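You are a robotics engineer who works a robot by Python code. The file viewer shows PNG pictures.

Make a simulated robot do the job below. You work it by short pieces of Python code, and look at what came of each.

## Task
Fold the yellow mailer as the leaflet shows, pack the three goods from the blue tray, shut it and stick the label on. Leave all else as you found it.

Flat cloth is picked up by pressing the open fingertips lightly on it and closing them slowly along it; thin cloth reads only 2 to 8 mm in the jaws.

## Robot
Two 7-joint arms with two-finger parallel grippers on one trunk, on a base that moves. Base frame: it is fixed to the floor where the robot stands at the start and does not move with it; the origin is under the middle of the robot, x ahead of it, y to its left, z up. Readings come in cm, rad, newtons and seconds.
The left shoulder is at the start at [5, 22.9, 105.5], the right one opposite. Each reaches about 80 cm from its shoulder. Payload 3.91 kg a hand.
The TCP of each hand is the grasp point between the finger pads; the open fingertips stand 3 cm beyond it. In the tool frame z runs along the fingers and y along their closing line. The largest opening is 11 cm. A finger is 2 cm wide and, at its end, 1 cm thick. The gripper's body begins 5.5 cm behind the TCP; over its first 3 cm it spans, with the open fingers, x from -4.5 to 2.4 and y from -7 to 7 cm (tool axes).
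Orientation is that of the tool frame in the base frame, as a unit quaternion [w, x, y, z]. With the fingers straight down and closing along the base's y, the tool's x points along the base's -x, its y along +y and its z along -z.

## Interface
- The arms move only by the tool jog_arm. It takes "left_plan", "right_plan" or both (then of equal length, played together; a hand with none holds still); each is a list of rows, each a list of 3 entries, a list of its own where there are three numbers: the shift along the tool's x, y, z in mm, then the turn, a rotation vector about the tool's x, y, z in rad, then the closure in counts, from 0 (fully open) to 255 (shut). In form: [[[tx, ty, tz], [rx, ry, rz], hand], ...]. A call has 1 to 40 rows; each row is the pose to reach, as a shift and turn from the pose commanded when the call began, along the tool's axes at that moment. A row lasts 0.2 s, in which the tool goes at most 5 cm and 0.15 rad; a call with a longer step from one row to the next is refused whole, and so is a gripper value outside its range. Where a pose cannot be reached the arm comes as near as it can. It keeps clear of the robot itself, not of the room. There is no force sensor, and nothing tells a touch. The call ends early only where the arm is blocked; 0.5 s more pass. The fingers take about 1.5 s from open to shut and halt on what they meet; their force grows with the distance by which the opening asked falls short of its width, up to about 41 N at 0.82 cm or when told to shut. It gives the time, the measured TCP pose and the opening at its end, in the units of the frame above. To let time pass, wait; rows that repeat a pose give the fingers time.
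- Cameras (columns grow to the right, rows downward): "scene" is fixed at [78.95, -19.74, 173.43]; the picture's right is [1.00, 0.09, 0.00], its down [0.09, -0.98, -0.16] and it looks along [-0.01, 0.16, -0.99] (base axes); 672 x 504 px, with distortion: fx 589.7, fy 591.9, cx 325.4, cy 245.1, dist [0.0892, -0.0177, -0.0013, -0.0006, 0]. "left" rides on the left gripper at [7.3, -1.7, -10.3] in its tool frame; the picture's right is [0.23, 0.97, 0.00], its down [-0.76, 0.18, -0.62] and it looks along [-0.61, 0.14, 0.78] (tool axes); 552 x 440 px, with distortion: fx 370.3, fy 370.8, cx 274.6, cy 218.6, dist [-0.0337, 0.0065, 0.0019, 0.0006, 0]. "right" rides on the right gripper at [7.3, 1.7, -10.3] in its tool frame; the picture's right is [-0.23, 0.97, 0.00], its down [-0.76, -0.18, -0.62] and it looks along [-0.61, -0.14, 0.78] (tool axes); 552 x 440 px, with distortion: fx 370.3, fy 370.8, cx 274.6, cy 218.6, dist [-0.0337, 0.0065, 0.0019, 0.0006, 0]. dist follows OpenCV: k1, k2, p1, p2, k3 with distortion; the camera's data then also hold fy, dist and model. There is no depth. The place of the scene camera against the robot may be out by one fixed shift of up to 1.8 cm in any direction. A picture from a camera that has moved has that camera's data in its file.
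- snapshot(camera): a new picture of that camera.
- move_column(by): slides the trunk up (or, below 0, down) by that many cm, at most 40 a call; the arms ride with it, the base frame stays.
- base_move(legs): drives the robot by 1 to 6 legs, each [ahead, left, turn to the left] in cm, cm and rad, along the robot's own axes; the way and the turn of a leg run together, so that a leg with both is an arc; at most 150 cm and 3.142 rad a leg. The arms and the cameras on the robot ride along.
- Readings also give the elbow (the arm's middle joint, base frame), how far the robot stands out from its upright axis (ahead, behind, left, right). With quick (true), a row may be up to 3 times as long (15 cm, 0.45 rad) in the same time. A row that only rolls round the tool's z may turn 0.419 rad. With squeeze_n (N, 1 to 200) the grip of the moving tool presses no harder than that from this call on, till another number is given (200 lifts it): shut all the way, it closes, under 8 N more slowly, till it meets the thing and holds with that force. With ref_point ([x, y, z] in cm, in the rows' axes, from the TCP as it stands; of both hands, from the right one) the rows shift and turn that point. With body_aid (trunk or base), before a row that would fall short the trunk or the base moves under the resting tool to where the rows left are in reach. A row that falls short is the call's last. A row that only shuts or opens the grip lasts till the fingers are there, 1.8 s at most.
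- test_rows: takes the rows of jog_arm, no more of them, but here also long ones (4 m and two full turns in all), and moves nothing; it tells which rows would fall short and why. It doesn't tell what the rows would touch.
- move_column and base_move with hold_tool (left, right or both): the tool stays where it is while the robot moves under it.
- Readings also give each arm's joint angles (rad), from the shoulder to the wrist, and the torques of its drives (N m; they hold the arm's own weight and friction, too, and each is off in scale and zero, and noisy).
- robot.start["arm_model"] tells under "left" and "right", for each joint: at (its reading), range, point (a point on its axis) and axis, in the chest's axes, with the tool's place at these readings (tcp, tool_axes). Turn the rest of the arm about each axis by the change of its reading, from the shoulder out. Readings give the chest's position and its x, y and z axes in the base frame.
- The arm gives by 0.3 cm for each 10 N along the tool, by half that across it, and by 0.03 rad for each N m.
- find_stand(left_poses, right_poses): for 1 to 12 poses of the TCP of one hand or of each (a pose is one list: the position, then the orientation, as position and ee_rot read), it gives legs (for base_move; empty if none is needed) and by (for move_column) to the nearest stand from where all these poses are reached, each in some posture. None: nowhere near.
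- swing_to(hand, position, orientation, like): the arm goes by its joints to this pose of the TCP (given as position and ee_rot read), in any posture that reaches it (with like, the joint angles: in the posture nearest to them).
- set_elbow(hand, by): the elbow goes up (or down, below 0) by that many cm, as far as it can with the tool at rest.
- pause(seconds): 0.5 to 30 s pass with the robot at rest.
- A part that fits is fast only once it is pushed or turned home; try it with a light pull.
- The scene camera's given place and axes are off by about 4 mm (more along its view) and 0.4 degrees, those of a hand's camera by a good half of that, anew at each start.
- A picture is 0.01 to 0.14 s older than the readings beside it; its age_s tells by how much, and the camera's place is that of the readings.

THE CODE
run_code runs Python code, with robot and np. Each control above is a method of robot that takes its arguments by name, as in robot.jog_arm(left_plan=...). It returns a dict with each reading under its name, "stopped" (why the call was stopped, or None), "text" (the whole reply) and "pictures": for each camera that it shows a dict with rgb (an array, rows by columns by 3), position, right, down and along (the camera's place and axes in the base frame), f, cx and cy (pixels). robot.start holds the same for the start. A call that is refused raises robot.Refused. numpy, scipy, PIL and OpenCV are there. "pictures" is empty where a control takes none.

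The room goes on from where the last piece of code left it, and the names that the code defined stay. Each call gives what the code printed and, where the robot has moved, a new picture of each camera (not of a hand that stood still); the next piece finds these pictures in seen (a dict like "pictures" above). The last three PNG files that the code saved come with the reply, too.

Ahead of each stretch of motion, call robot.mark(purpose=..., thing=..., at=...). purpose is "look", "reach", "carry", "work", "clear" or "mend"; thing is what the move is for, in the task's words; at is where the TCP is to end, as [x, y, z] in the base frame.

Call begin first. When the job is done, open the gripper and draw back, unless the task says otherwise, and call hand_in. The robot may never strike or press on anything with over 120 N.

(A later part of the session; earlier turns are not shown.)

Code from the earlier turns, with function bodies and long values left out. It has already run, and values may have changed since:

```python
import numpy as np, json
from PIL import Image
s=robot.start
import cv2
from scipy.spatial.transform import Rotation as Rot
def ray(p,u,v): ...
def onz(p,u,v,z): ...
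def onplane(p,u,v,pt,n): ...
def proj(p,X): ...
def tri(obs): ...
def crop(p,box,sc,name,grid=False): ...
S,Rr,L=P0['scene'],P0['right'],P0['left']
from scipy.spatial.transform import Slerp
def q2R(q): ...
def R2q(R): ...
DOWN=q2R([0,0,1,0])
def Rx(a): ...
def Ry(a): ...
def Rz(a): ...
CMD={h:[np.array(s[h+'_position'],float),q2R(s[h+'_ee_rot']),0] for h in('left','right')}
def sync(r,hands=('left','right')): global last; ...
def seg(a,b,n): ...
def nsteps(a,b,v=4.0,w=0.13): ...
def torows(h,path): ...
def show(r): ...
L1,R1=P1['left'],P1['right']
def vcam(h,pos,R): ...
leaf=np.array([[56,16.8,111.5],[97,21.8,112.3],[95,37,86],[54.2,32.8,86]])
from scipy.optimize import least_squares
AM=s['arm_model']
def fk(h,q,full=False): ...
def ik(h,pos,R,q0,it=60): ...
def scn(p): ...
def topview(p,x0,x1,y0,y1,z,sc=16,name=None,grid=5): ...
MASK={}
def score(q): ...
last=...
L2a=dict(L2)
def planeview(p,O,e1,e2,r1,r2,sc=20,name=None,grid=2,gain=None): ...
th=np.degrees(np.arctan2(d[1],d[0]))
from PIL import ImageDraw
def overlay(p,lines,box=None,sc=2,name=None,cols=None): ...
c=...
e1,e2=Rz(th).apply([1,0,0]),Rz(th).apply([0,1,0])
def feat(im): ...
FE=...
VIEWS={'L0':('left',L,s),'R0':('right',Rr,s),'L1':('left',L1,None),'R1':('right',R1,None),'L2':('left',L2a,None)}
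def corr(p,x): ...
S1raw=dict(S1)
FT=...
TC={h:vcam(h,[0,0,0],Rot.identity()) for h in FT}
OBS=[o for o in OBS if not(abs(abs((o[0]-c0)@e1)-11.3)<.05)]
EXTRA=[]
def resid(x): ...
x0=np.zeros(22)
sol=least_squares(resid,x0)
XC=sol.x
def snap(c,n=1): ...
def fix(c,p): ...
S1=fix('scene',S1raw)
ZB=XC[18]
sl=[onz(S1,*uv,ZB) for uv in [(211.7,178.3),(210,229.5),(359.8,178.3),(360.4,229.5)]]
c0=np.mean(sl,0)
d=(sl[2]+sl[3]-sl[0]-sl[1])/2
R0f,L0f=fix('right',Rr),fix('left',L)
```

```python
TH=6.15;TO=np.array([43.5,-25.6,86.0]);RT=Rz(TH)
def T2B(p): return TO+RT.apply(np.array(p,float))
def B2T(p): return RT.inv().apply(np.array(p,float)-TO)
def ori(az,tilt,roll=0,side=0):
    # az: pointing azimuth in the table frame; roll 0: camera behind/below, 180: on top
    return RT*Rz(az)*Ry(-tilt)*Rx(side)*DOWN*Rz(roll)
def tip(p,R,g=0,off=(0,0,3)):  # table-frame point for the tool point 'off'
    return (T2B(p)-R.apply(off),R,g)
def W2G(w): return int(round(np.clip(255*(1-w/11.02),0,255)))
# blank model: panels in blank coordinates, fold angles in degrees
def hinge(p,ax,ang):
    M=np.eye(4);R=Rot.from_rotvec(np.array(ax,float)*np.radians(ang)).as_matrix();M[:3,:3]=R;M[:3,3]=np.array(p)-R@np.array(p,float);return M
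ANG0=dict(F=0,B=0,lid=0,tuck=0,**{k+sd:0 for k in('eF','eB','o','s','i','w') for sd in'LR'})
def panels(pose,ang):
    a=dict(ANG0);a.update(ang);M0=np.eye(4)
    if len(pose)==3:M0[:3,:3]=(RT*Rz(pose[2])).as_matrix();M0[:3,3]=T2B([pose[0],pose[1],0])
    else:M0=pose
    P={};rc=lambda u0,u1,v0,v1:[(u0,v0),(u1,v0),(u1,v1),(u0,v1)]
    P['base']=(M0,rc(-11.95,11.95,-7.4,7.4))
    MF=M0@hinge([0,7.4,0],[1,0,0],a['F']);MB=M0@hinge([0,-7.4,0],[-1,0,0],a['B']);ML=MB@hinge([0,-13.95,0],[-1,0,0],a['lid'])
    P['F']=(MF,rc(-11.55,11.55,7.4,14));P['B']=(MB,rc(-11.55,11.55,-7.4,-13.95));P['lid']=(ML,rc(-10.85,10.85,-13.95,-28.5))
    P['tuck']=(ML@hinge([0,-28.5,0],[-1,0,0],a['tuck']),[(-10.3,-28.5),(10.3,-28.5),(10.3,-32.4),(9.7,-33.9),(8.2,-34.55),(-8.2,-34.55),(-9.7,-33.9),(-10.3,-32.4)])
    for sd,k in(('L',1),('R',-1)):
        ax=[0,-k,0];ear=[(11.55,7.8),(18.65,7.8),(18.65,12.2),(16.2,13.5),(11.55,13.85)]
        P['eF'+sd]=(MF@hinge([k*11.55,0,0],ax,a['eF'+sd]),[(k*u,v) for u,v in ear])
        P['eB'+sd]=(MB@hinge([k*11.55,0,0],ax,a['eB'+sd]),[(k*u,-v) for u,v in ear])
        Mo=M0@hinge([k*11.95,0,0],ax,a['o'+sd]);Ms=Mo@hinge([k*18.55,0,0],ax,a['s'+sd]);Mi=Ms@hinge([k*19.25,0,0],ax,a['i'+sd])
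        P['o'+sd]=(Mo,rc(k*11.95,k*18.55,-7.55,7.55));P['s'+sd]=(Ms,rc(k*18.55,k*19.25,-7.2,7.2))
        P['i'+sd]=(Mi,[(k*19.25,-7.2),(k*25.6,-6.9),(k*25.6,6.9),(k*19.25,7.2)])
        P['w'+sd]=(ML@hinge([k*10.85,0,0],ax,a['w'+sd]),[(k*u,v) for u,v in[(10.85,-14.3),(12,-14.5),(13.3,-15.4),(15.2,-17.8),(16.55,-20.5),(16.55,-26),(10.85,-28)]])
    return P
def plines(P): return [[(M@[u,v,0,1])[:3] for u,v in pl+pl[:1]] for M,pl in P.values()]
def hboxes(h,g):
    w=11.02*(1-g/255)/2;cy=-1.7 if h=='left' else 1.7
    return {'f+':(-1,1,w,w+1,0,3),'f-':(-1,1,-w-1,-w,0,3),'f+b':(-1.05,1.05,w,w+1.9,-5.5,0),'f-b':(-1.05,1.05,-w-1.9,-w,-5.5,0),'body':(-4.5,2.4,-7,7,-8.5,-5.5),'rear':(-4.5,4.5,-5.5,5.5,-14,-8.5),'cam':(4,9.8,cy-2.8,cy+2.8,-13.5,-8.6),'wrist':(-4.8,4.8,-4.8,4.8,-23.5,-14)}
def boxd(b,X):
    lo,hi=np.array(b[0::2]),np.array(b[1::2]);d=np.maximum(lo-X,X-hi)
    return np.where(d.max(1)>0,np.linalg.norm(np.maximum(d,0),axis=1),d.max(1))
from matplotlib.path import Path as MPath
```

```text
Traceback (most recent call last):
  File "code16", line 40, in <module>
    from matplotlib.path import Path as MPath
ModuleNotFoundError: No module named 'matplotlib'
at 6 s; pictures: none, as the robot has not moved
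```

```python
_pc={}
def ppts(pl,st=.4):
    k=tuple(pl)
    if k not in _pc:
        a=np.array(pl,float);lo,hi=a.min(0),a.max(0);c=a.astype(np.float32)
        g=[(u,v) for u in np.arange(lo[0],hi[0],st) for v in np.arange(lo[1],hi[1],st) if cv2.pointPolygonTest(c,(float(u),float(v)),False)>0]
        for i in range(len(a)):g+=list(np.linspace(a[i],a[(i+1)%len(a)],int(np.linalg.norm(a[i]-a[(i+1)%len(a)])/.2)+2))
        g=np.array(g);_pc[k]=np.c_[g,np.zeros(len(g)),np.ones(len(g))]
    return _pc[k]
def quad(c,n=40):
    u,v=np.meshgrid(np.linspace(0,1,n),np.linspace(0,1,n));c=np.array(c,float)
    return (c[0]*((1-u)*(1-v))[...,None]+c[1]*(u*(1-v))[...,None]+c[2]*(u*v)[...,None]+c[3]*((1-u)*v)[...,None]).reshape(-1,3)
ENV={'table':T2B(np.vstack([quad([(0,0,-.2),(45,0,-.2),(45,60,-.2),(0,60,-.2)],100),quad([(0,0,-.2),(0,60,-.2),(0,60,-3.2),(0,0,-3.2)],60),quad([(0,0,-.2),(40,0,-.2),(40,0,-3.2),(0,0,-3.2)],60)])),
 'easel':np.vstack([quad(leaf),T2B(quad([(24,38,0),(24,41,25),(24,57,0),(24,57,0)],15))]),
 'rack':T2B(np.vstack([quad([(40,-11,-20),(40,-60,-20),(40,-60,40),(40,-11,40)]),quad([(40,-11,-20),(90,-11,-20),(90,-11,40),(40,-11,40)])]))}
def hpts(h,P):
    o=[]
    for b in hboxes(h,P[2]).values():
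        g=np.array(np.meshgrid(*[np.linspace(b[2*i],b[2*i+1],max(2,int((b[2*i+1]-b[2*i])/1.2)+1)) for i in range(3)])).reshape(3,-1).T;o.append(g)
    return P[0]+P[1].apply(np.vstack(o))
def clear(h,P,pan=None,other=None,lim=1.5):
    S={k:v for k,v in ENV.items()}
    if pan:S.update({k:(ppts(pl)@M.T)[:,:3] for k,(M,pl) in pan.items()})
    if other is not None:S['hand']=hpts('left' if h=='right' else 'right',other)
    out=[];Bx=hboxes(h,P[2]);Rm=P[1].as_matrix()
    for k,X in S.items():
        X=(X-P[0])@Rm;X=X[np.abs(X-[0,0,-10]).max(1)<16+lim]
        if not len(X):continue
        for bn,b in Bx.items():
            d=boxd(b,X).min()
            if d<lim:out.append('%s/%s %.1f'%(bn,k,d))
    return out
def chest(r=None):
    r=r or last;return np.array(r['chest position']),Rot.from_matrix(np.array(r['chest axes']).T)
def ikb(h,P,q0,ch=None):
    c,Rc=ch or chest();return ik(h,Rc.inv().apply(P[0]-c),Rc.inv()*P[1],q0)
def best_ik(h,P,ch=None,n=14):
    rg=np.array(AM[h]['range']);o=[];rn=np.random.default_rng(1)
    for i in range(n):
        q0=np.array([1,.8,-.8,1.3,-.8,1.3,0])+rn.normal(0,1,7)*[.5,.3,.7,.3,.8,.3,1.5];q,e=ikb(h,P,np.clip(q0,rg[:,0]+.1,rg[:,1]-.1),ch)
        if e<5e-3 and q[5]>-.3:o.append((np.minimum(q-rg[:,0],rg[:,1]-q).min(),q))
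    return max(o,key=lambda x:x[0]) if o else (None,np.zeros(7))
tests={'right':[('drag0',(23.2,21.8,0),-1,20,0),('drag45',(5.5,7.4,0),45,20,0),('drag90',(6,6.5,0),90,20,0),('wing',(27,-1.5,-1.5),55,50,0),('wing120',(6,-3,12),55,50,0),('front',(-7,7,-1.5),20,45,0),('ears',(7.5,-3,3),90,45,0),('side0',(5,-11,-1.5),90,45,0),('side1',(5,4,8),90,45,0),('pinch',(5,1,2),0,5,0)],
 'left':[('pin',(6,34,0),-90,25,0),('ears',(7.5,28,3),-90,45,0),('side0',(5,36,0),-90,45,0),('side0b',(-1,34,-1),-20,45,0),('side1',(5,21,8),-90,45,0),('pinch',(5,24,2),0,5,0)]}
for h in tests:
    for nm,p,az,tl_,_ in tests[h]:
        for roll in(0,180):
            m,q=best_ik(h,tip(p,ori(az,tl_,roll)));print(h,nm,roll,None if m is None else round(m,2),q.round(2))
```

```text
right drag0 0 0.5 [ 1.58  0.1  -1.56  0.98 -1.82  1.35 -2.33]
right drag0 180 0.5 [ 1.59  0.1  -1.57  0.98 -1.8   1.34  0.82]
right drag45 0 None [0. 0. 0. 0. 0. 0. 0.]
right drag45 180 0.6 [ 1.54  0.95 -1.5   1.91 -1.6   1.27  0.07]
right drag90 0 0.68 [ 1.67  0.87 -1.68  1.63 -1.22  1.33  2.19]
right drag90 180 0.74 [ 1.78  0.85 -1.83  1.63 -1.15  1.26 -0.98]
right wing 0 0.5 [ 1.5   0.53 -1.74  0.53 -0.56  1.09  1.78]
right wing 180 0.5 [ 1.2   0.38 -0.4   0.53 -1.81  1.38 -1.24]
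right wing120 0 0.66 [ 1.94  1.34 -1.8   1.75 -0.88  1.02  2.34]
right wing120 180 0.76 [ 1.46  1.33 -1.24  1.75 -1.01  1.11 -0.72]
right front 0 None [0. 0. 0. 0. 0. 0. 0.]
right front 180 None [0. 0. 0. 0. 0. 0. 0.]
right ears 0 0.62 [ 1.77  0.98 -1.94  1.23 -0.6   1.39  1.54]
right ears 180 0.58 [ 1.67  1.   -1.76  1.23 -0.69  1.43 -1.55]
right side0 0 0.5 [ 1.64  1.05 -1.91  1.06 -0.62  1.51  1.33]
right side0 180 0.48 [ 1.57  1.07 -1.77  1.06 -0.69  1.53 -1.78]
right side1 0 0.71 [ 1.85  1.03 -1.83  1.52 -0.67  1.3   1.82]
right side1 180 0.69 [ 1.8   1.03 -1.77  1.52 -0.7   1.31 -1.3 ]
right pinch 0 0.6 [ 1.93  0.87 -1.91  1.77 -1.42  1.41 -2.39]
right pinch 180 0.58 [ 1.9   0.88 -1.87  1.77 -1.43  1.43  0.75]
left pin 0 0.32 [ 1.72  0.77 -1.75  1.84 -1.3   1.08  2.68]
left pin 180 0.67 [ 1.61  0.78 -1.61  1.84 -1.37  1.16 -0.44]
left ears 0 0.54 [ 1.71  0.76 -1.78  1.78 -1.03  0.76  2.46]
left ears 180 0.73 [ 1.49  0.77 -1.5   1.78 -1.22  0.9  -0.59]
left side0 0 0.59 [ 1.44  1.03 -1.54  1.92 -1.15  0.88  2.37]
left side0 180 0.59 [ 1.31  1.02 -1.38  1.92 -1.22  0.95 -0.73]
left side0b 0 None [0. 0. 0. 0. 0. 0. 0.]
left side0b 180 None [0. 0. 0. 0. 0. 0. 0.]
left side1 0 0.36 [ 1.91  0.56 -1.87  1.79 -0.96  0.67  2.65]
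left side1 180 0.73 [ 1.55  0.58 -1.41  1.79 -1.34  0.96 -0.32]
left pinch 0 0.58 [ 1.84  0.2  -1.77  1.56 -1.39  1.42 -1.7 ]
left pinch 180 0.56 [ 1.98  0.16 -1.94  1.56 -1.24  1.28  1.4 ]
at 6 s; pictures: none, as the robot has not moved
```

```python
CMD['left'][0]=CMD['left'][0]+[-.1,.2,.02];CMD['right'][0]=CMD['right'][0]+[.07,-.06,.06]
def build(h,wps,v=4.0,w=.125,smooth=0):
    # dense path through waypoints, each (pos,R,g) or (pos,R,g,v); cost = rows
    pts=[tuple(CMD[h])]+[tuple(x[:3]) for x in wps];cost=[0]
    for i,x in enumerate(wps):
        a,b=pts[i],pts[i+1];vv=x[3] if len(x)>3 else v
        rv=(a[1].inv()*b[1]).as_rotvec()
        cost.append(cost[-1]+max(np.linalg.norm(b[0]-a[0])/vv,np.linalg.norm(rv)/w,abs(b[2]-a[2])/40,1e-3))
    return pts,np.array(cost)
def sample(pts,cost,n,smooth=0):
    ts=np.arange(1,n+1)/n*cost[-1];sl=Slerp(cost,Rot.concatenate([p[1] for p in pts]));Pp=np.array([p[0] for p in pts]);Gg=[p[2] for p in pts]
    ts=np.minimum(ts,cost[-1])
    pos=np.array([np.interp(ts,cost,Pp[:,k]) for k in range(3)]).T
    for _ in range(smooth):
        q=np.vstack([Pp[0],pos]);pos[:-1]=(q[:-2]+2*q[1:-1]+q[2:])/4
    return [(pos[i],sl(ts[i]),float(np.interp(ts[i],cost,Gg))) for i in range(n)]
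def plan(left=None,right=None,v=4.0,w=.125,smooth=0):
    B={h:build(h,x,v,w) for h,x in(('left',left),('right',right)) if x}
    n=int(np.ceil(max(c[-1] for _,c in B.values())-1e-6));n=max(n,1)
    return {h:sample(p,c,n,smooth) for h,(p,c) in B.items()}
def check(pl,pan=None,lim=1.5,step=1,test=True,verbose=True):
    n=len(next(iter(pl.values())))
    for h in pl:
        oh='left' if h=='right' else 'right';q=np.array(last[h+'_joint angles']);rg=np.array(AM[h]['range']);mm=9;prev=None
        for i in range(n):
            q,e=ikb(h,pl[h][i],q);mm=min(mm,np.minimum(q-rg[:,0],rg[:,1]-q).min())
            if e>8e-3:print(h,i,'ik err',round(e,3),q.round(2))
            if i%step==0 or i==n-1:
                c=clear(h,pl[h][i],pan(i) if callable(pan) else pan,pl[oh][i] if oh in pl else CMD[oh],lim)
                if c and verbose:print(h,i,c)
        print(h,'rows',n,'min joint margin',round(mm,2),'end q',q.round(2))
    if test:
        idx=np.unique(np.linspace(0,n-1,min(n,40)).round().astype(int))
        print(robot.test_rows(**{h+'_plan':torows(h,[pl[h][i] for i in idx]) for h in pl})['text'])
LOG=[]
def run(pl,quiet=False,**kw):
    global last
    n=len(next(iter(pl.values())))
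    for i in range(0,n,40):
        r=robot.jog_arm(**{h+'_plan':torows(h,pl[h][i:i+40]) for h in pl},**kw);last=r;LOG.append({k:v for k,v in r.items() if k!='pictures'})
        for h in pl:CMD[h]=list(pl[h][min(i+39,n-1)])
        if r['stopped']:
            print('STOPPED',r['stopped']);print(r['text']);break
    if not quiet:show(r)
    return r
def show(r):
    print('t',r['time_s'],'stopped',r['stopped'],'chest',r['chest position'])
    for h in('left','right'):
        R=q2R(r[h+'_ee_rot']);p=np.array(r[h+'_position']);e=RT.inv().apply(p-CMD[h][0]);a=(CMD[h][1].inv()*R).magnitude()
        print(h,'tipT',B2T(p+R.apply([0,0,3])).round(2),'errT',e.round(2),round(a,3),'w',r[h+'_width'],'q',np.round(r[h+'_joint angles'],2),'tau',r[h+'_joint torques'])
def mark(purpose,thing,P): robot.mark(purpose=purpose,thing=thing,at=[round(float(x),1) for x in P[0]])
cT=B2T(c0);POSE=(cT[0],cT[1],4.95-TH);print(POSE)
def bl(pose,u,v,z=0): return np.array([pose[0],pose[1],0])+Rz(pose[2]).apply([u,v,z])
GD=W2G(7.0)
def dragpose(pose,z): return tip(bl(pose,-6,-1,z),ori(pose[2],20,180),GD,off=(-1,0,3))
print(dragpose(POSE,0)[1].apply([1,0,0]))
Rw=[tip((8,14,26),ori(20,22,90),GD//2),dragpose(POSE,4)]
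LW=tip((3,36,13),ori(-85,30,180),W2G(7))
Lw=[(np.array([43,40,116.]),Slerp([0,1],Rot.concatenate([CMD['left'][1],LW[1]]))(.45),40),LW]
for rl in(90,-90):
    Rw[0]=tip((8,10,24),ori(0,24,rl),GD//2)
    pl=plan(Lw,Rw,smooth=2);print('roll',rl);check(pl,panels(POSE,{}),lim=3,step=2)
```

```text
(np.float64(29.23204867883242), np.float64(22.64299718164148), -1.2000000000000002)
[0.93618792 0.08108266 0.34202014]
roll 90
left rows 25 min joint margin 0.47 end q [ 2.06  0.9  -1.76  1.95 -1.03  1.16 -0.38]
right rows 25 min joint margin 0.08 end q [ 1.82  0.03 -1.89  0.88 -1.42  1.23  0.75]
every row is in reach
roll -90
left rows 26 min joint margin 0.46 end q [ 2.06  0.9  -1.75  1.95 -1.03  1.16 -0.38]
right 6 ik err 0.031 [ 2.05  0.66 -1.11  1.66 -1.51  1.98 -2.97]
right 7 ik err 0.108 [ 2.    0.65 -1.08  1.73 -1.53  1.98 -2.97]
right 8 ik err 0.186 [ 1.96  0.63 -1.08  1.8  -1.54  1.98 -2.97]
right 9 ik err 0.265 [ 1.93  0.61 -1.08  1.86 -1.55  1.98 -2.97]
right 10 ik err 0.345 [ 1.91  0.58 -1.09  1.92 -1.56  1.98 -2.97]
right 11 ik err 0.477 [ 2.04  0.66 -1.31  1.93 -1.46  1.81 -2.97]
right 12 ik err 0.589 [ 1.99  0.71 -1.31  1.95 -1.46  1.78 -2.97]
right 13 ik err 0.734 [ 1.94  0.74 -1.31  1.97 -1.47  1.78 -2.97]
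right 14 ik err 0.878 [ 1.88  0.79 -1.31  1.98 -1.52  1.7  -2.97]
right 15 ik err 0.573 [ 2.77  0.07 -2.54  2.1  -1.73  0.51 -2.97]
right 16 ik err 0.59 [ 2.73  0.03 -2.54  2.08 -1.83  0.48 -2.97]
right 17 ik err 0.611 [ 2.68  0.   -2.54  2.06 -1.94  0.46 -2.97]
right 18 ik err 0.635 [ 2.64 -0.03 -2.54  2.04 -2.04  0.43 -2.97]
right 19 ik err 0.66 [ 2.61 -0.07 -2.54  2.   -2.13  0.4  -2.97]
right 20 ik err 0.69 [ 2.57 -0.1  -2.54  1.96 -2.24  0.36 -2.97]
right 21 ik err 0.735 [ 2.36 -0.01 -2.54  1.72 -2.59  0.13 -2.97]
right 22 ik err 0.754 [ 2.2   0.26 -2.54  1.64 -2.83 -0.04 -2.97]
right 23 ik err 0.803 [ 2.15  0.22 -2.54  1.56 -2.83 -0.12 -2.97]
right 24 ik err 0.847 [ 2.2  -0.01 -2.54  1.48 -2.83 -0.1  -2.97]
right 25 ik err 0.869 [ 2.26 -0.08 -2.54  1.5  -2.83 -0.12 -2.97]
right rows 26 min joint margin 0.03 end q [ 2.26 -0.08 -2.54  1.5  -2.83 -0.12 -2.97]
right hand would fall short: row 8, 9, 10, 11, 12, 13, 14, 15, 16, 17, 18, 19, 20, 21, 22, 23, 24, 25, 26 (row 8: joint 6, 7 at its end (1 is at the shoulder); short by 1.5 cm and 0.122 rad; another posture of the arm reaches the last pose; with body_aid the robot looks for a place from which the rows are in reach)
at 6 s; pictures: scene
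```

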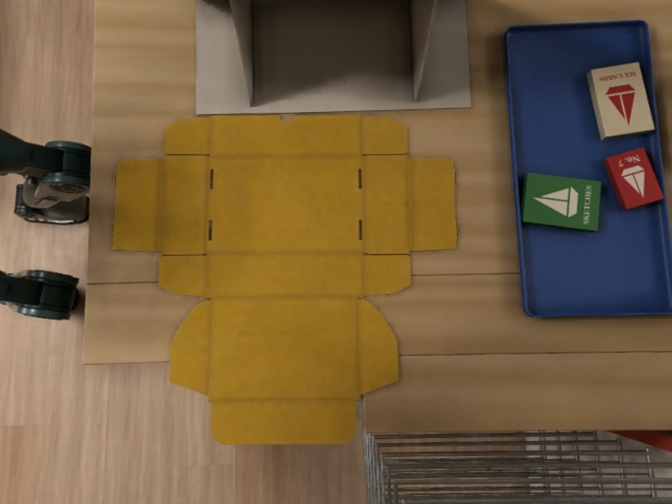

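```python
Rw=[tip((8,10,24),ori(0,24,90),GD//2),dragpose(POSE,5),dragpose(POSE,1.0)+(2.0,)]
pl=plan(Lw,Rw,smooth=2)
mark('reach','yellow mailer',Rw[-1]);r=run(pl)
```

```text
t 12.7 stopped None chest [0.1, -0.08, 105.48]
left tipT [ 3.1  35.98 12.87] errT [ 0.09 -0.01 -0.14] 0.006 w 7.01 q [ 2.1   0.89 -1.81  1.94 -1.    1.13 -0.39] tau [7.87, -3.33, 7.71, -2.54, 0.28, -0.2, -0.07]
right tipT [23.95 21.9   1.19] errT [-0.2   0.14 -0.15] 0.006 w 7.01 q [ 1.8   0.03 -1.98  0.91 -1.38  1.15  0.78] tau [18.43, 0.16, 4.08, -1.72, -0.2, -0.24, 0.05]
at 13 s; pictures: scene, right, left
```

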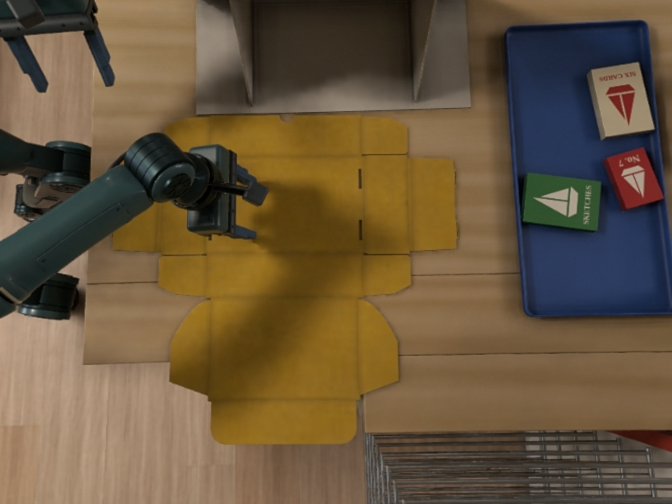

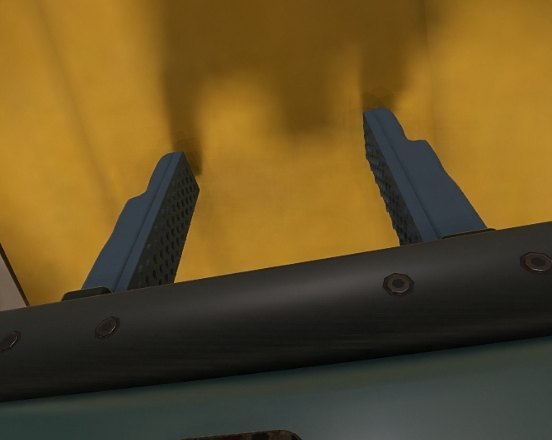

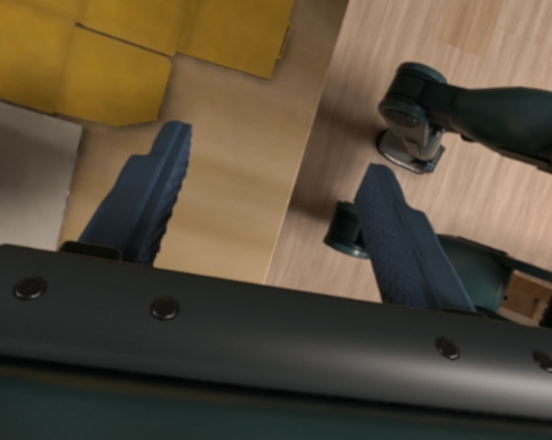

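```python
def meas(h,r=None):
    r=r or last;return (np.array(r[h+'_position']),q2R(r[h+'_ee_rot']),255*(1-r[h+'_width']/11.02))
def hlines(h,P,only=None):
    o=[]
    for k,b in hboxes(h,P[2]).items():
        if only and not any(k.startswith(x) for x in only):continue
        x0,x1,y0,y1,z0,z1=b
        for z in(z0,z1):o.append(P[0]+P[1].apply([[x0,y0,z],[x1,y0,z],[x1,y1,z],[x0,y1,z],[x0,y0,z]]))
        for x in(x0,x1):
            for y in(y0,y1):o.append(P[0]+P[1].apply([[x,y,z0],[x,y,z1]]))
    return o
Sx=snap('scene',3)
overlay(Sx,hlines('right',meas('right')),(110,110,300,270),6,'a.png')
overlay(Sx,hlines('left',meas('left'),['f+','f-']),(0,0,140,110),8,'b.png')
crop(Sx,(110,110,300,270),6,'c.png',10)
```

```text
at 13 s; pictures: a.png, b.png, c.png
```

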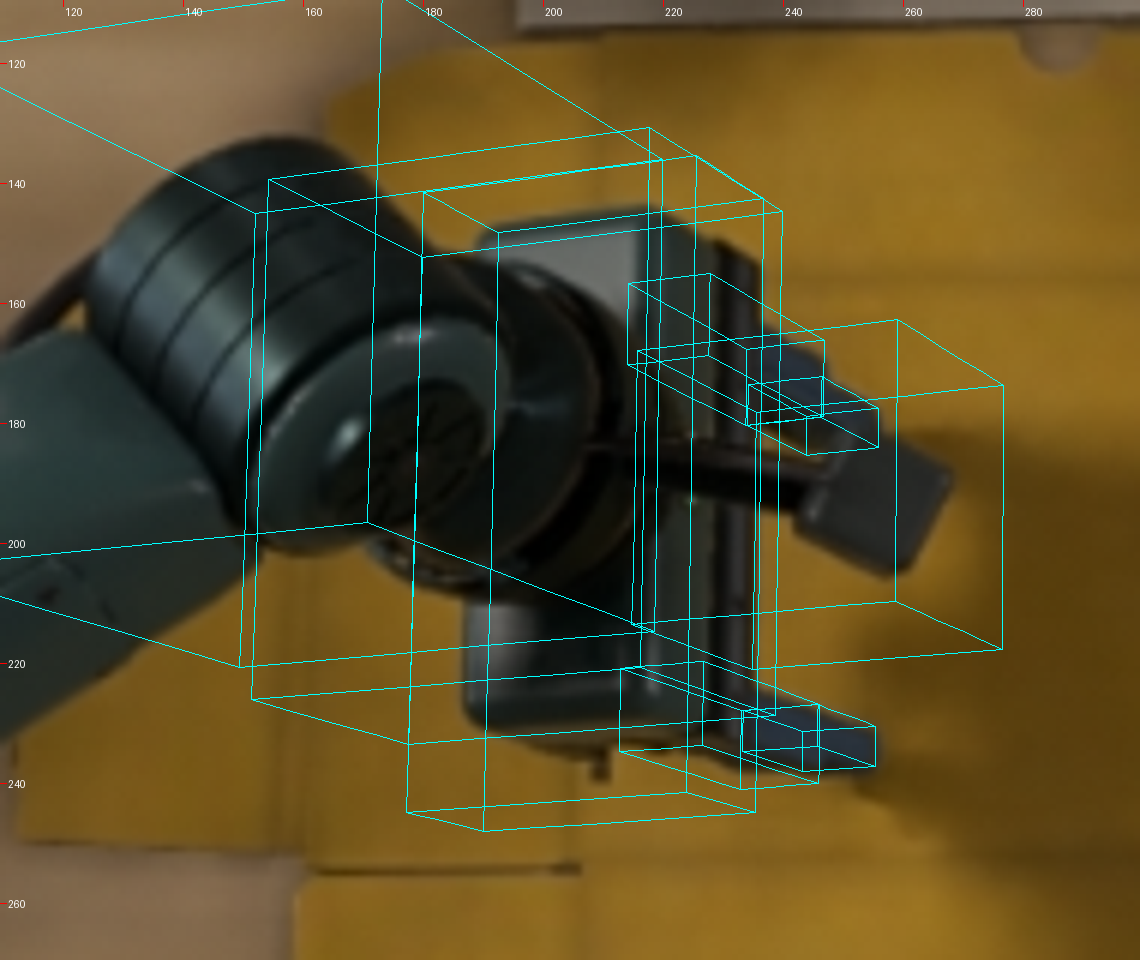

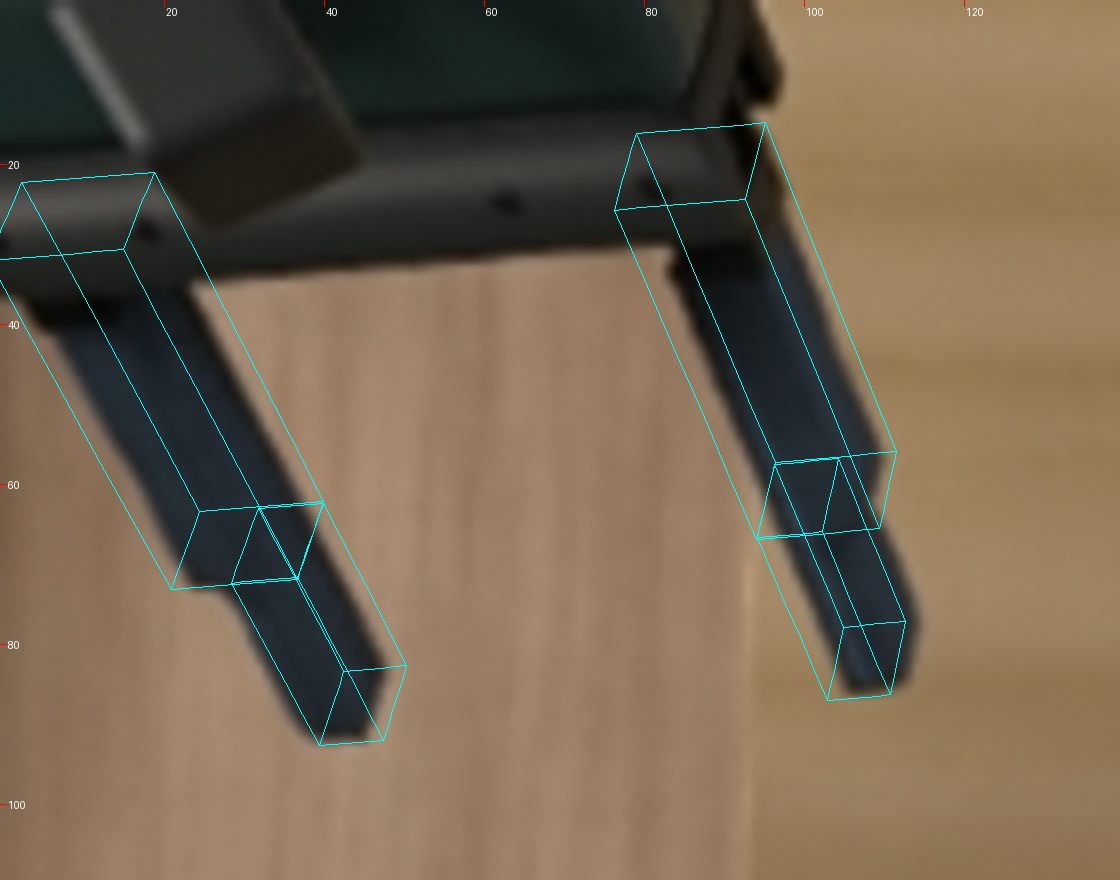

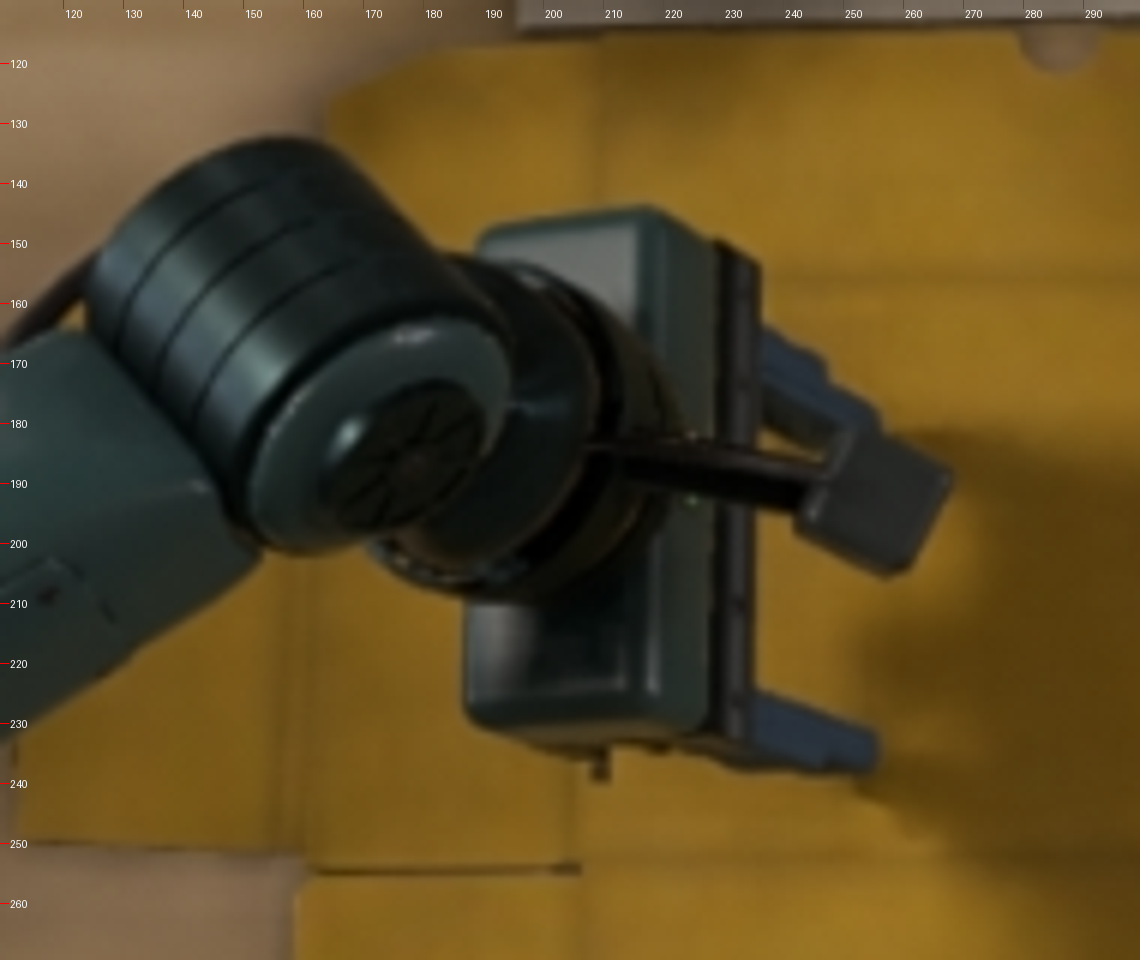

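```python
def hboxes(h,g):
    w=11.02*(1-g/255)/2+(.08 if g<250 else 0);cy=-1.7 if h=='left' else 1.7
    return {'f+':(-1,1,w,w+1,0,3),'f-':(-1,1,-w-1,-w,0,3),'f+b':(-1.05,1.05,w,w+1.6,-5.5,0),'f-b':(-1.05,1.05,-w-1.6,-w,-5.5,0),'body':(-4.5,2.4,-6.2,6.2,-11,-5.5),'rear':(-4,4,-4,4,-15,-11),'cam':(5.8,10,cy-1.8,cy+1.8,-13.5,-9),'wrist':(-4.3,4.3,-4.3,4.3,-22.5,-15)}
def force(h,r,r0):
    q=np.array(r[h+'_joint angles']);T,Ra,pts,axs=fk(h,q,True);T=T+Ra[:,2]*3
    J=np.cross(axs,(T-pts)/100);dt=np.array(r[h+'_joint torques'])-np.array(r0[h+'_joint torques'])
    F=np.linalg.lstsq(J,dt,rcond=None)[0];return RT.inv().apply(chest(r)[1].apply(F)).round(1)
r0=last
P=dragpose(POSE,-.25);mark('reach','yellow mailer',P)
r=run(plan(right=[P],v=.5));print('force',force('right',r,r0))
```

```text
t 13.8 stopped None chest [-0.09, -0.02, 105.46]
left tipT [ 3.05 35.98 12.87] errT [ 0.04 -0.01 -0.14] 0.007 w 7.01 q [ 2.1   0.89 -1.81  1.94 -1.01  1.13 -0.39] tau [7.47, -2.95, 7.44, -2.7, 0.11, -0.34, -0.16]
right tipT [24.05 21.72  0.68] errT [-0.11 -0.03  0.59] 0.006 w 7.01 q [ 1.79  0.03 -1.99  0.91 -1.39  1.14  0.78] tau [13.01, -0.79, 1.68, -0.34, 0.18, 0.01, 0.06]
force [ 1.3  0.7 -9.7]
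at 14 s; pictures: scene, right
```

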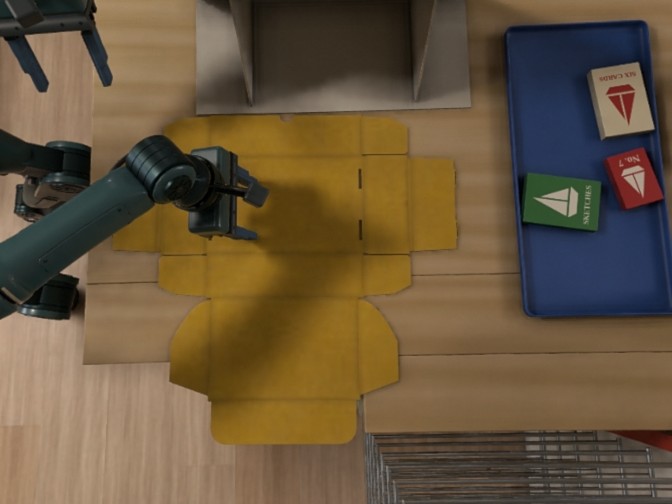

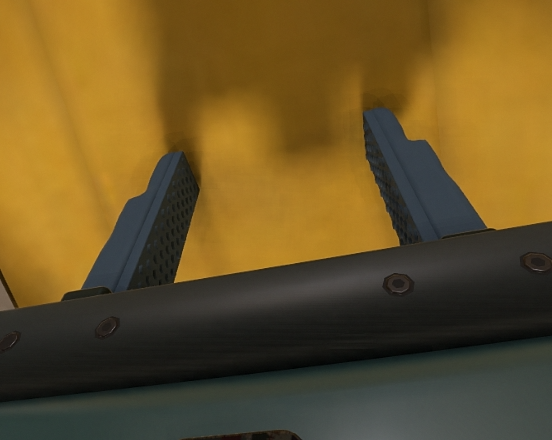

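```python
from scipy.interpolate import PchipInterpolator
K=np.array([POSE,(22,19.5,1.5),(15,16.5,11),(10,14,30),(8.8,12.2,45),(8,10.4,60),(6.6,10.6,75),(5,12.5,90)],float)
ts=np.r_[0,np.cumsum(np.maximum(np.linalg.norm(np.diff(K[:,:2],axis=0),axis=1)/2.0,np.abs(np.diff(K[:,2]))/4.5))]
f=PchipInterpolator(ts,K);DP=[tuple(x) for x in f(np.linspace(0,ts[-1],int(ts[-1])+2)[1:])];print(len(DP))
ep=B2T(onz(S1,196,114,86.1));print('easel plate corner',ep)
for p in DP[::2]+DP[-1:]:
    X=B2T(np.vstack([(ppts(pl_)@M.T)[:,:3] for M,pl_ in panels(p,{}).values()]))
    de=np.linalg.norm(np.maximum(np.c_[ep[0]-X[:,0],ep[1]-X[:,1]],0),axis=1).min();dr=np.linalg.norm(np.maximum(np.c_[40-X[:,0],X[:,1]+11],0),axis=1).min()
    print(np.round(p,1),'easel',de.round(1),'rack',dr.round(1),bl(p,-6,3)[:2].round(1),bl(p,-6,-5)[:2].round(1))
pl={'right':[dragpose(p,-.15) for p in DP]};check(pl,None,lim=.01,step=3)
mark('carry','yellow mailer',pl['right'][-1])
r=run({'right':pl['right'][:8]});print('force',force('right',r,r0))
overlay(snap('scene'),plines(panels(DP[7],{})),(0,80,480,504),2.5,'a.png');
```

```text
26
easel plate corner [15.68267488 36.97528794  0.1       ]
[27.4 21.9 -1. ] easel 0.9 rack 2.8 [21.5 25. ] [21.4 17. ]
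[23.9 20.3  0.4] easel 2.6 rack 4.9 [17.9 23.3] [17.9 15.3]
[20.2 18.8  2.9] easel 3.7 rack 5.0 [14.1 21.4] [14.5 13.5]
[16.5 17.2  8. ] easel 4.2 rack 5.9 [10.2 19.3] [11.3 11.4]
[13.5 15.8 14.8] easel 3.9 rack 7.1 [ 7.  17.2] [9.  9.5]
[11.  14.7 24. ] easel 3.4 rack 6.3 [ 4.3 15. ] [7.6 7.7]
[ 9.7 13.6 33.1] easel 3.0 rack 4.0 [ 3.  12.9] [7.4 6.2]
[ 9.  12.6 41.8] easel 2.2 rack 3.7 [ 2.5 10.8] [7.9 4.9]
[ 8.5 11.4 50.6] easel 1.4 rack 4.0 [2.4 8.6] [8.6 3.6]
[ 8.  10.4 59.3] easel 1.2 rack 3.9 [2.4 6.8] [9.3 2.7]
[ 7.3 10.5 68.1] easel 2.1 rack 3.8 [2.3 6. ] [9.7 3. ]
[ 6.4 10.7 76.9] easel 2.1 rack 5.3 [2.1 5.5] [9.9 3.7]
[ 5.5 11.7 85.6] easel 1.4 rack 10.4 [2. 6.] [10.   5.4]
[ 5.  12.5 90. ] easel 3.7 rack 11.4 [2.  6.5] [10.   6.5]
right rows 26 min joint margin 0.47 end q [ 1.85  0.82 -1.93  1.64 -1.09  1.21 -0.99]
every row is in reach
t 15.8 stopped None chest [-0.11, 0.07, 105.49]
left tipT [ 3.11 36.01 12.86] errT [ 0.1   0.02 -0.15] 0.007 w 7.01 q [ 2.1   0.89 -1.81  1.94 -1.01  1.13 -0.39] tau [8.13, -3.45, 7.97, -2.21, 0.2, -0.22, 0.01]
right tipT [10.13 14.78  0.65] errT [-0.08  0.25  0.45] 0.012 w 7.0 q [ 2.04  0.52 -2.11  1.8  -1.53  0.98  0.95] tau [9.9, -1.83, 2.39, -0.48, 0.42, 0.61, 0.12]
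force [  4.4   5.5 -16.8]
at 16 s; pictures: scene, right, a.png
```

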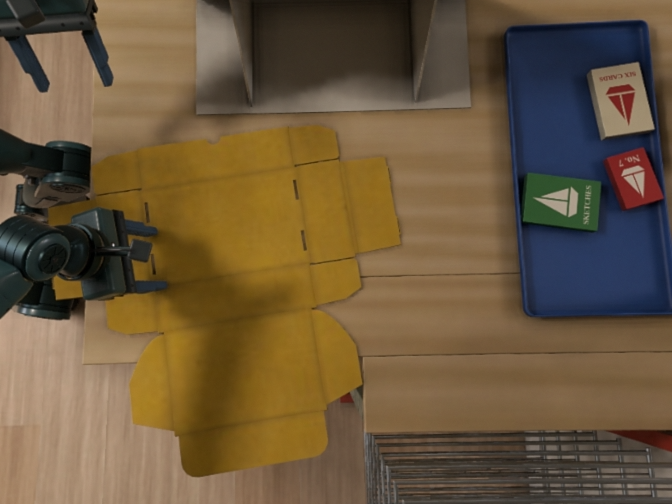

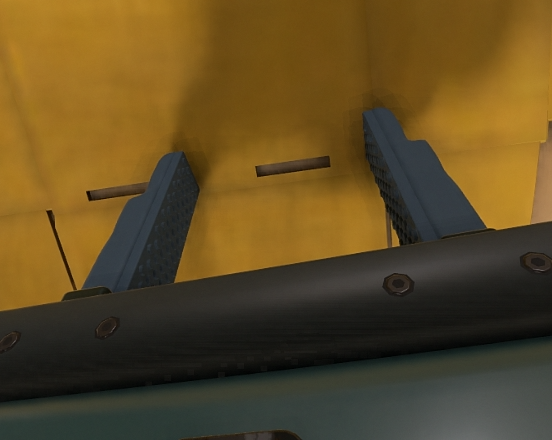

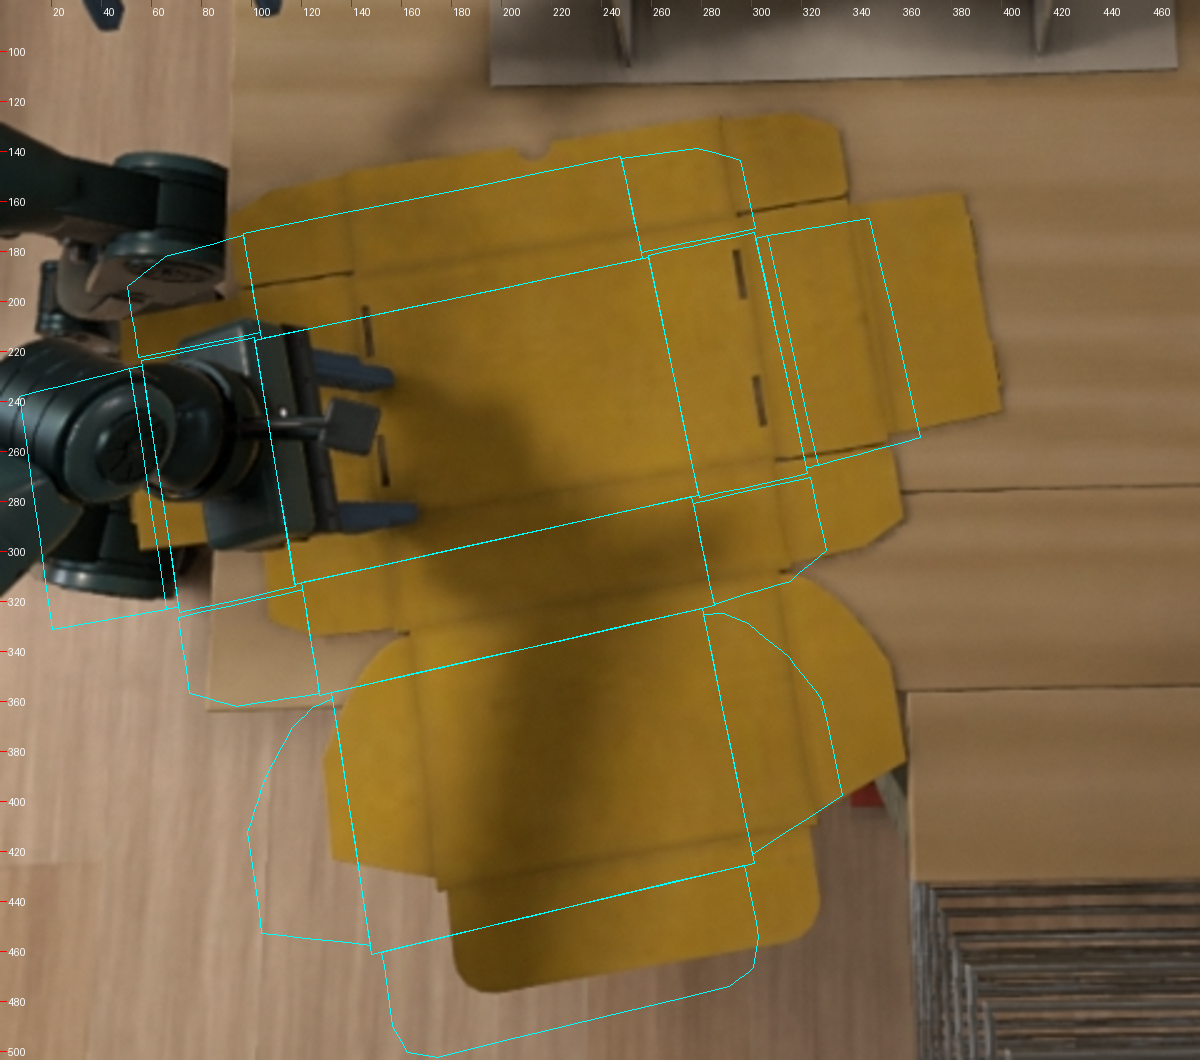

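```python
_res0=resid
sol=least_squares(lambda x:np.r_[_res0(x),(x[18]-86.3)/.03],XC);XC=sol.x;print(XC.round(3),np.sqrt(np.mean(sol.fun**2)))
TO=np.array([43.5,-25.6,86.3]);ENV['table']=ENV['table']+[0,0,.3]
def ymask(p):
    im=p['rgb'].astype(np.float32)+3;rb=im[...,2]/im[...,0];gr=im[...,1]/im[...,0]
    y=np.clip((.40-rb)/.14,0,1)*(gr>.5)*(gr<.9)
    rob=((gr>.9)|(im.max(2)<35)).astype(np.uint8);rob=cv2.dilate(rob,np.ones((5,5),np.uint8))
    return y.astype(np.float32),1-rob
def sil(p,pan,ss=3):
    H,W=p['rgb'].shape[:2];m=np.zeros((H*ss,W*ss),np.uint8)
    for l in plines(pan):
        l=np.array(l);l=np.vstack([np.linspace(l[j],l[j+1],3)[:-1] for j in range(len(l)-1)])
        if ((l-p['position'])@p['along']).min()<1:continue
        uv=np.clip((proj(p,l)+.5)*ss-.5,-3e4,3e4);cv2.fillPoly(m,[np.round(uv*16).astype(np.int32)],255,shift=4)
    return cv2.resize(m,(W,H),interpolation=cv2.INTER_AREA).astype(np.float32)/255
def fit(ps,pose,ang,keys=(),fitpose=True,blurs=(5,1.5)):
    ps=ps if isinstance(ps,list) else [ps];Ms=[ymask(p) for p in ps];ang=dict(ang)
    x=np.array((list(pose) if fitpose else [])+[ang.get(k,0) for k in keys],float);n0=3 if fitpose else 0;xi=x.copy()
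    st=np.array([.15,.15,.4][:n0]+[1.5]*len(keys))
    def un(x):
        a=dict(ang);a.update({k:float(v) for k,v in zip(keys,x[n0:])});return (tuple(float(v) for v in x[:3]) if fitpose else pose),a
    for bl_ in blurs:
        def res(x):
            pan=panels(*un(x));return np.concatenate([cv2.GaussianBlur((sil(p,pan)-y)*w,(0,0),bl_)[::2,::2].ravel() for p,(y,w) in zip(ps,Ms)])
        for it in range(8):
            r_=res(x);J=np.stack([(res(x+np.eye(len(x))[i]*st[i])-res(x-np.eye(len(x))[i]*st[i]))/2 for i in range(len(x))],1)
            wt=1/(1+(r_/.5)**2);d=-np.linalg.solve((J.T*wt)@J+1e-3*np.eye(len(x)),(J.T*wt)@r_);x=x+np.clip(d,-10,10)*st
            if np.abs(d).max()<.15:break
    po,a=un(x);return po,a
Sx=snap('scene');POSE,A_=fit(Sx,(19.5,19.5,9),{});print(POSE)
overlay(Sx,plines(panels(POSE,{})),(0,80,480,504),2.5,'a.png');
Rx_=snap('right');overlay(Rx_,plines(panels(POSE,{})),None,2,'b.png');
```

```text
[-8.6300e-01 -1.0900e-01  3.2300e-01 -1.0000e-03 -4.0000e-03  3.0000e-03
 -1.8200e-01 -1.5500e-01 -2.3500e-01 -1.0000e-03  3.0000e-03 -0.0000e+00
  1.2000e-02  2.2600e-01 -5.8000e-02 -5.0000e-03  1.0000e-03 -1.0000e-03
  8.6286e+01  1.6300e-01 -4.8000e-02 -2.0000e-02] 0.49563728495880477
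(19.8673890275811, 19.530910490089806, 8.147552911107054)
at 16 s; pictures: a.png, b.png
```

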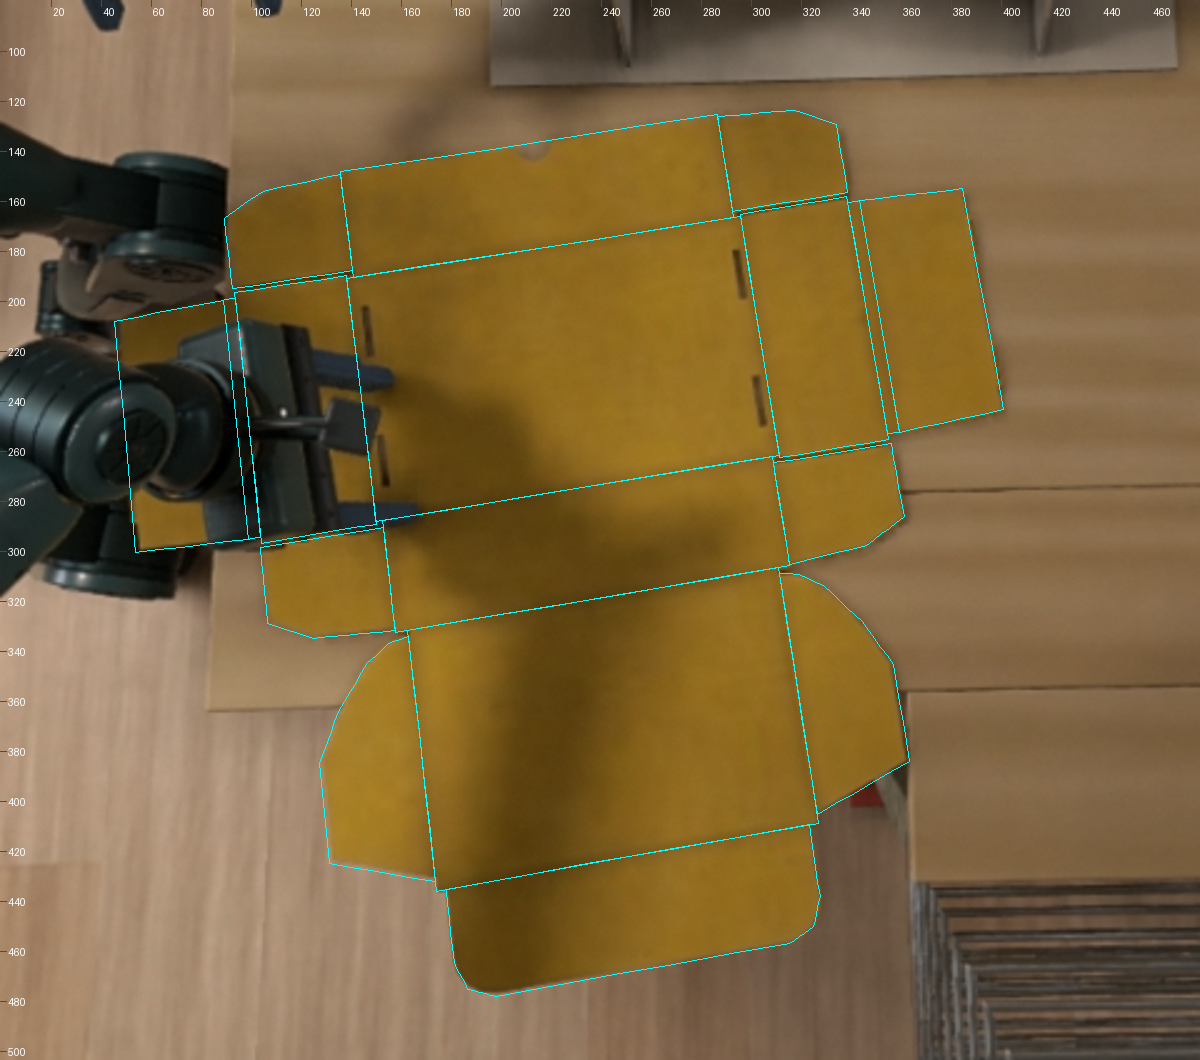

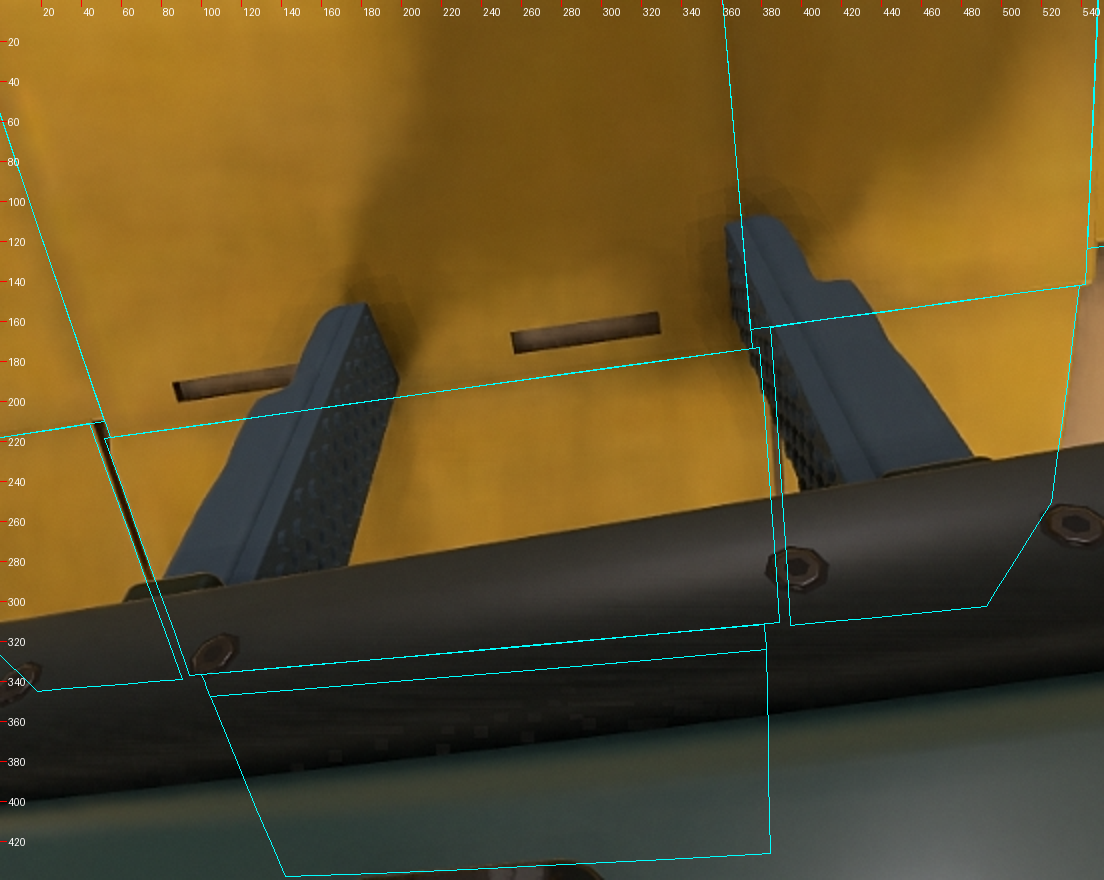

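```python
ep=B2T(onz(snap('scene'),196,114,86.3))
def dragpose(pose,z,u=-4.5,v=-1): return tip(bl(pose,u,v,z),ori(pose[2],0,180),GD)
Pm=tip(bl(POSE,-8.5,-2.5,1.6),ori(POSE[2],12,180),GD)
pl=plan(right=[Pm+(1.5,),dragpose(POSE,1.2),dragpose(POSE,-.6)+(.7,)],v=2.5,w=.09,smooth=0)
K=np.array([POSE,(14.5,16.5,14),(10,14,30),(8.8,12.2,45),(8,10.2,60),(6.6,10.5,75),(5,12.5,90)],float)
ts=np.r_[0,np.cumsum(np.maximum(np.linalg.norm(np.diff(K[:,:2],axis=0),axis=1)/1.0,np.abs(np.diff(K[:,2]))/3.5))]
f=PchipInterpolator(ts,K);DP=[tuple(x) for x in f(np.linspace(0,ts[-1],int(ts[-1])+2)[1:])];print(len(DP))
pl2={'right':[dragpose(p,-.6) for p in DP]}
check({'right':pl['right']+pl2['right']},None,lim=-1,step=50)
mark('mend','yellow mailer',pl['right'][-1]);r=run(pl)
mark('carry','yellow mailer',pl2['right'][-1]);r=run({'right':pl2['right'][:9]})
Sx=snap('scene');PO2,_=fit(Sx,DP[8],{});print(DP[8],PO2)
```

```text
29
right rows 36 min joint margin 0.48 end q [ 1.92  0.63 -1.98  1.66 -1.3   1.35 -0.74]
every row is in reach
t 17.4 stopped None chest [-0.09, 0.07, 105.56]
left tipT [ 2.99 35.9  12.63] errT [-0.02 -0.09 -0.08] 0.004 w 7.01 q [ 2.1   0.89 -1.81  1.94 -1.01  1.13 -0.39] tau [7.66, -2.15, 7.66, -1.95, 0.14, -0.37, -0.02]
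right tipT [15.34 18.12  0.04] errT [-0.21  0.22  0.64] 0.001 w 6.99 q [ 1.84  0.16 -2.    1.05 -1.14  1.38  0.55] tau [12.93, -1.46, 2.14, -1.32, -0.3, -0.62, 0.06]
t 19.7 stopped None chest [-0.05, -0.02, 105.53]
left tipT [ 3.12 36.01 12.63] errT [ 0.11  0.01 -0.08] 0.005 w 7.01 q [ 2.1   0.89 -1.81  1.94 -1.01  1.13 -0.39] tau [8.36, -3.15, 7.83, -2.73, 0.22, -0.31, -0.02]
right tipT [ 8.03 13.03  0.02] errT [-0.04  0.4   0.62] 0.012 w 7.02 q [ 1.94  0.46 -2.02  1.55 -1.23  1.31  0.5 ] tau [9.08, -1.25, 0.28, 0.03, 0.08, 1.03, 0.02]
(np.float64(11.865886520182988), np.float64(15.179008435458336), np.float64(21.152114922624037)) (15.536060246579577, 17.352314166512386, 12.390004507899794)
at 20 s; pictures: scene, right
```

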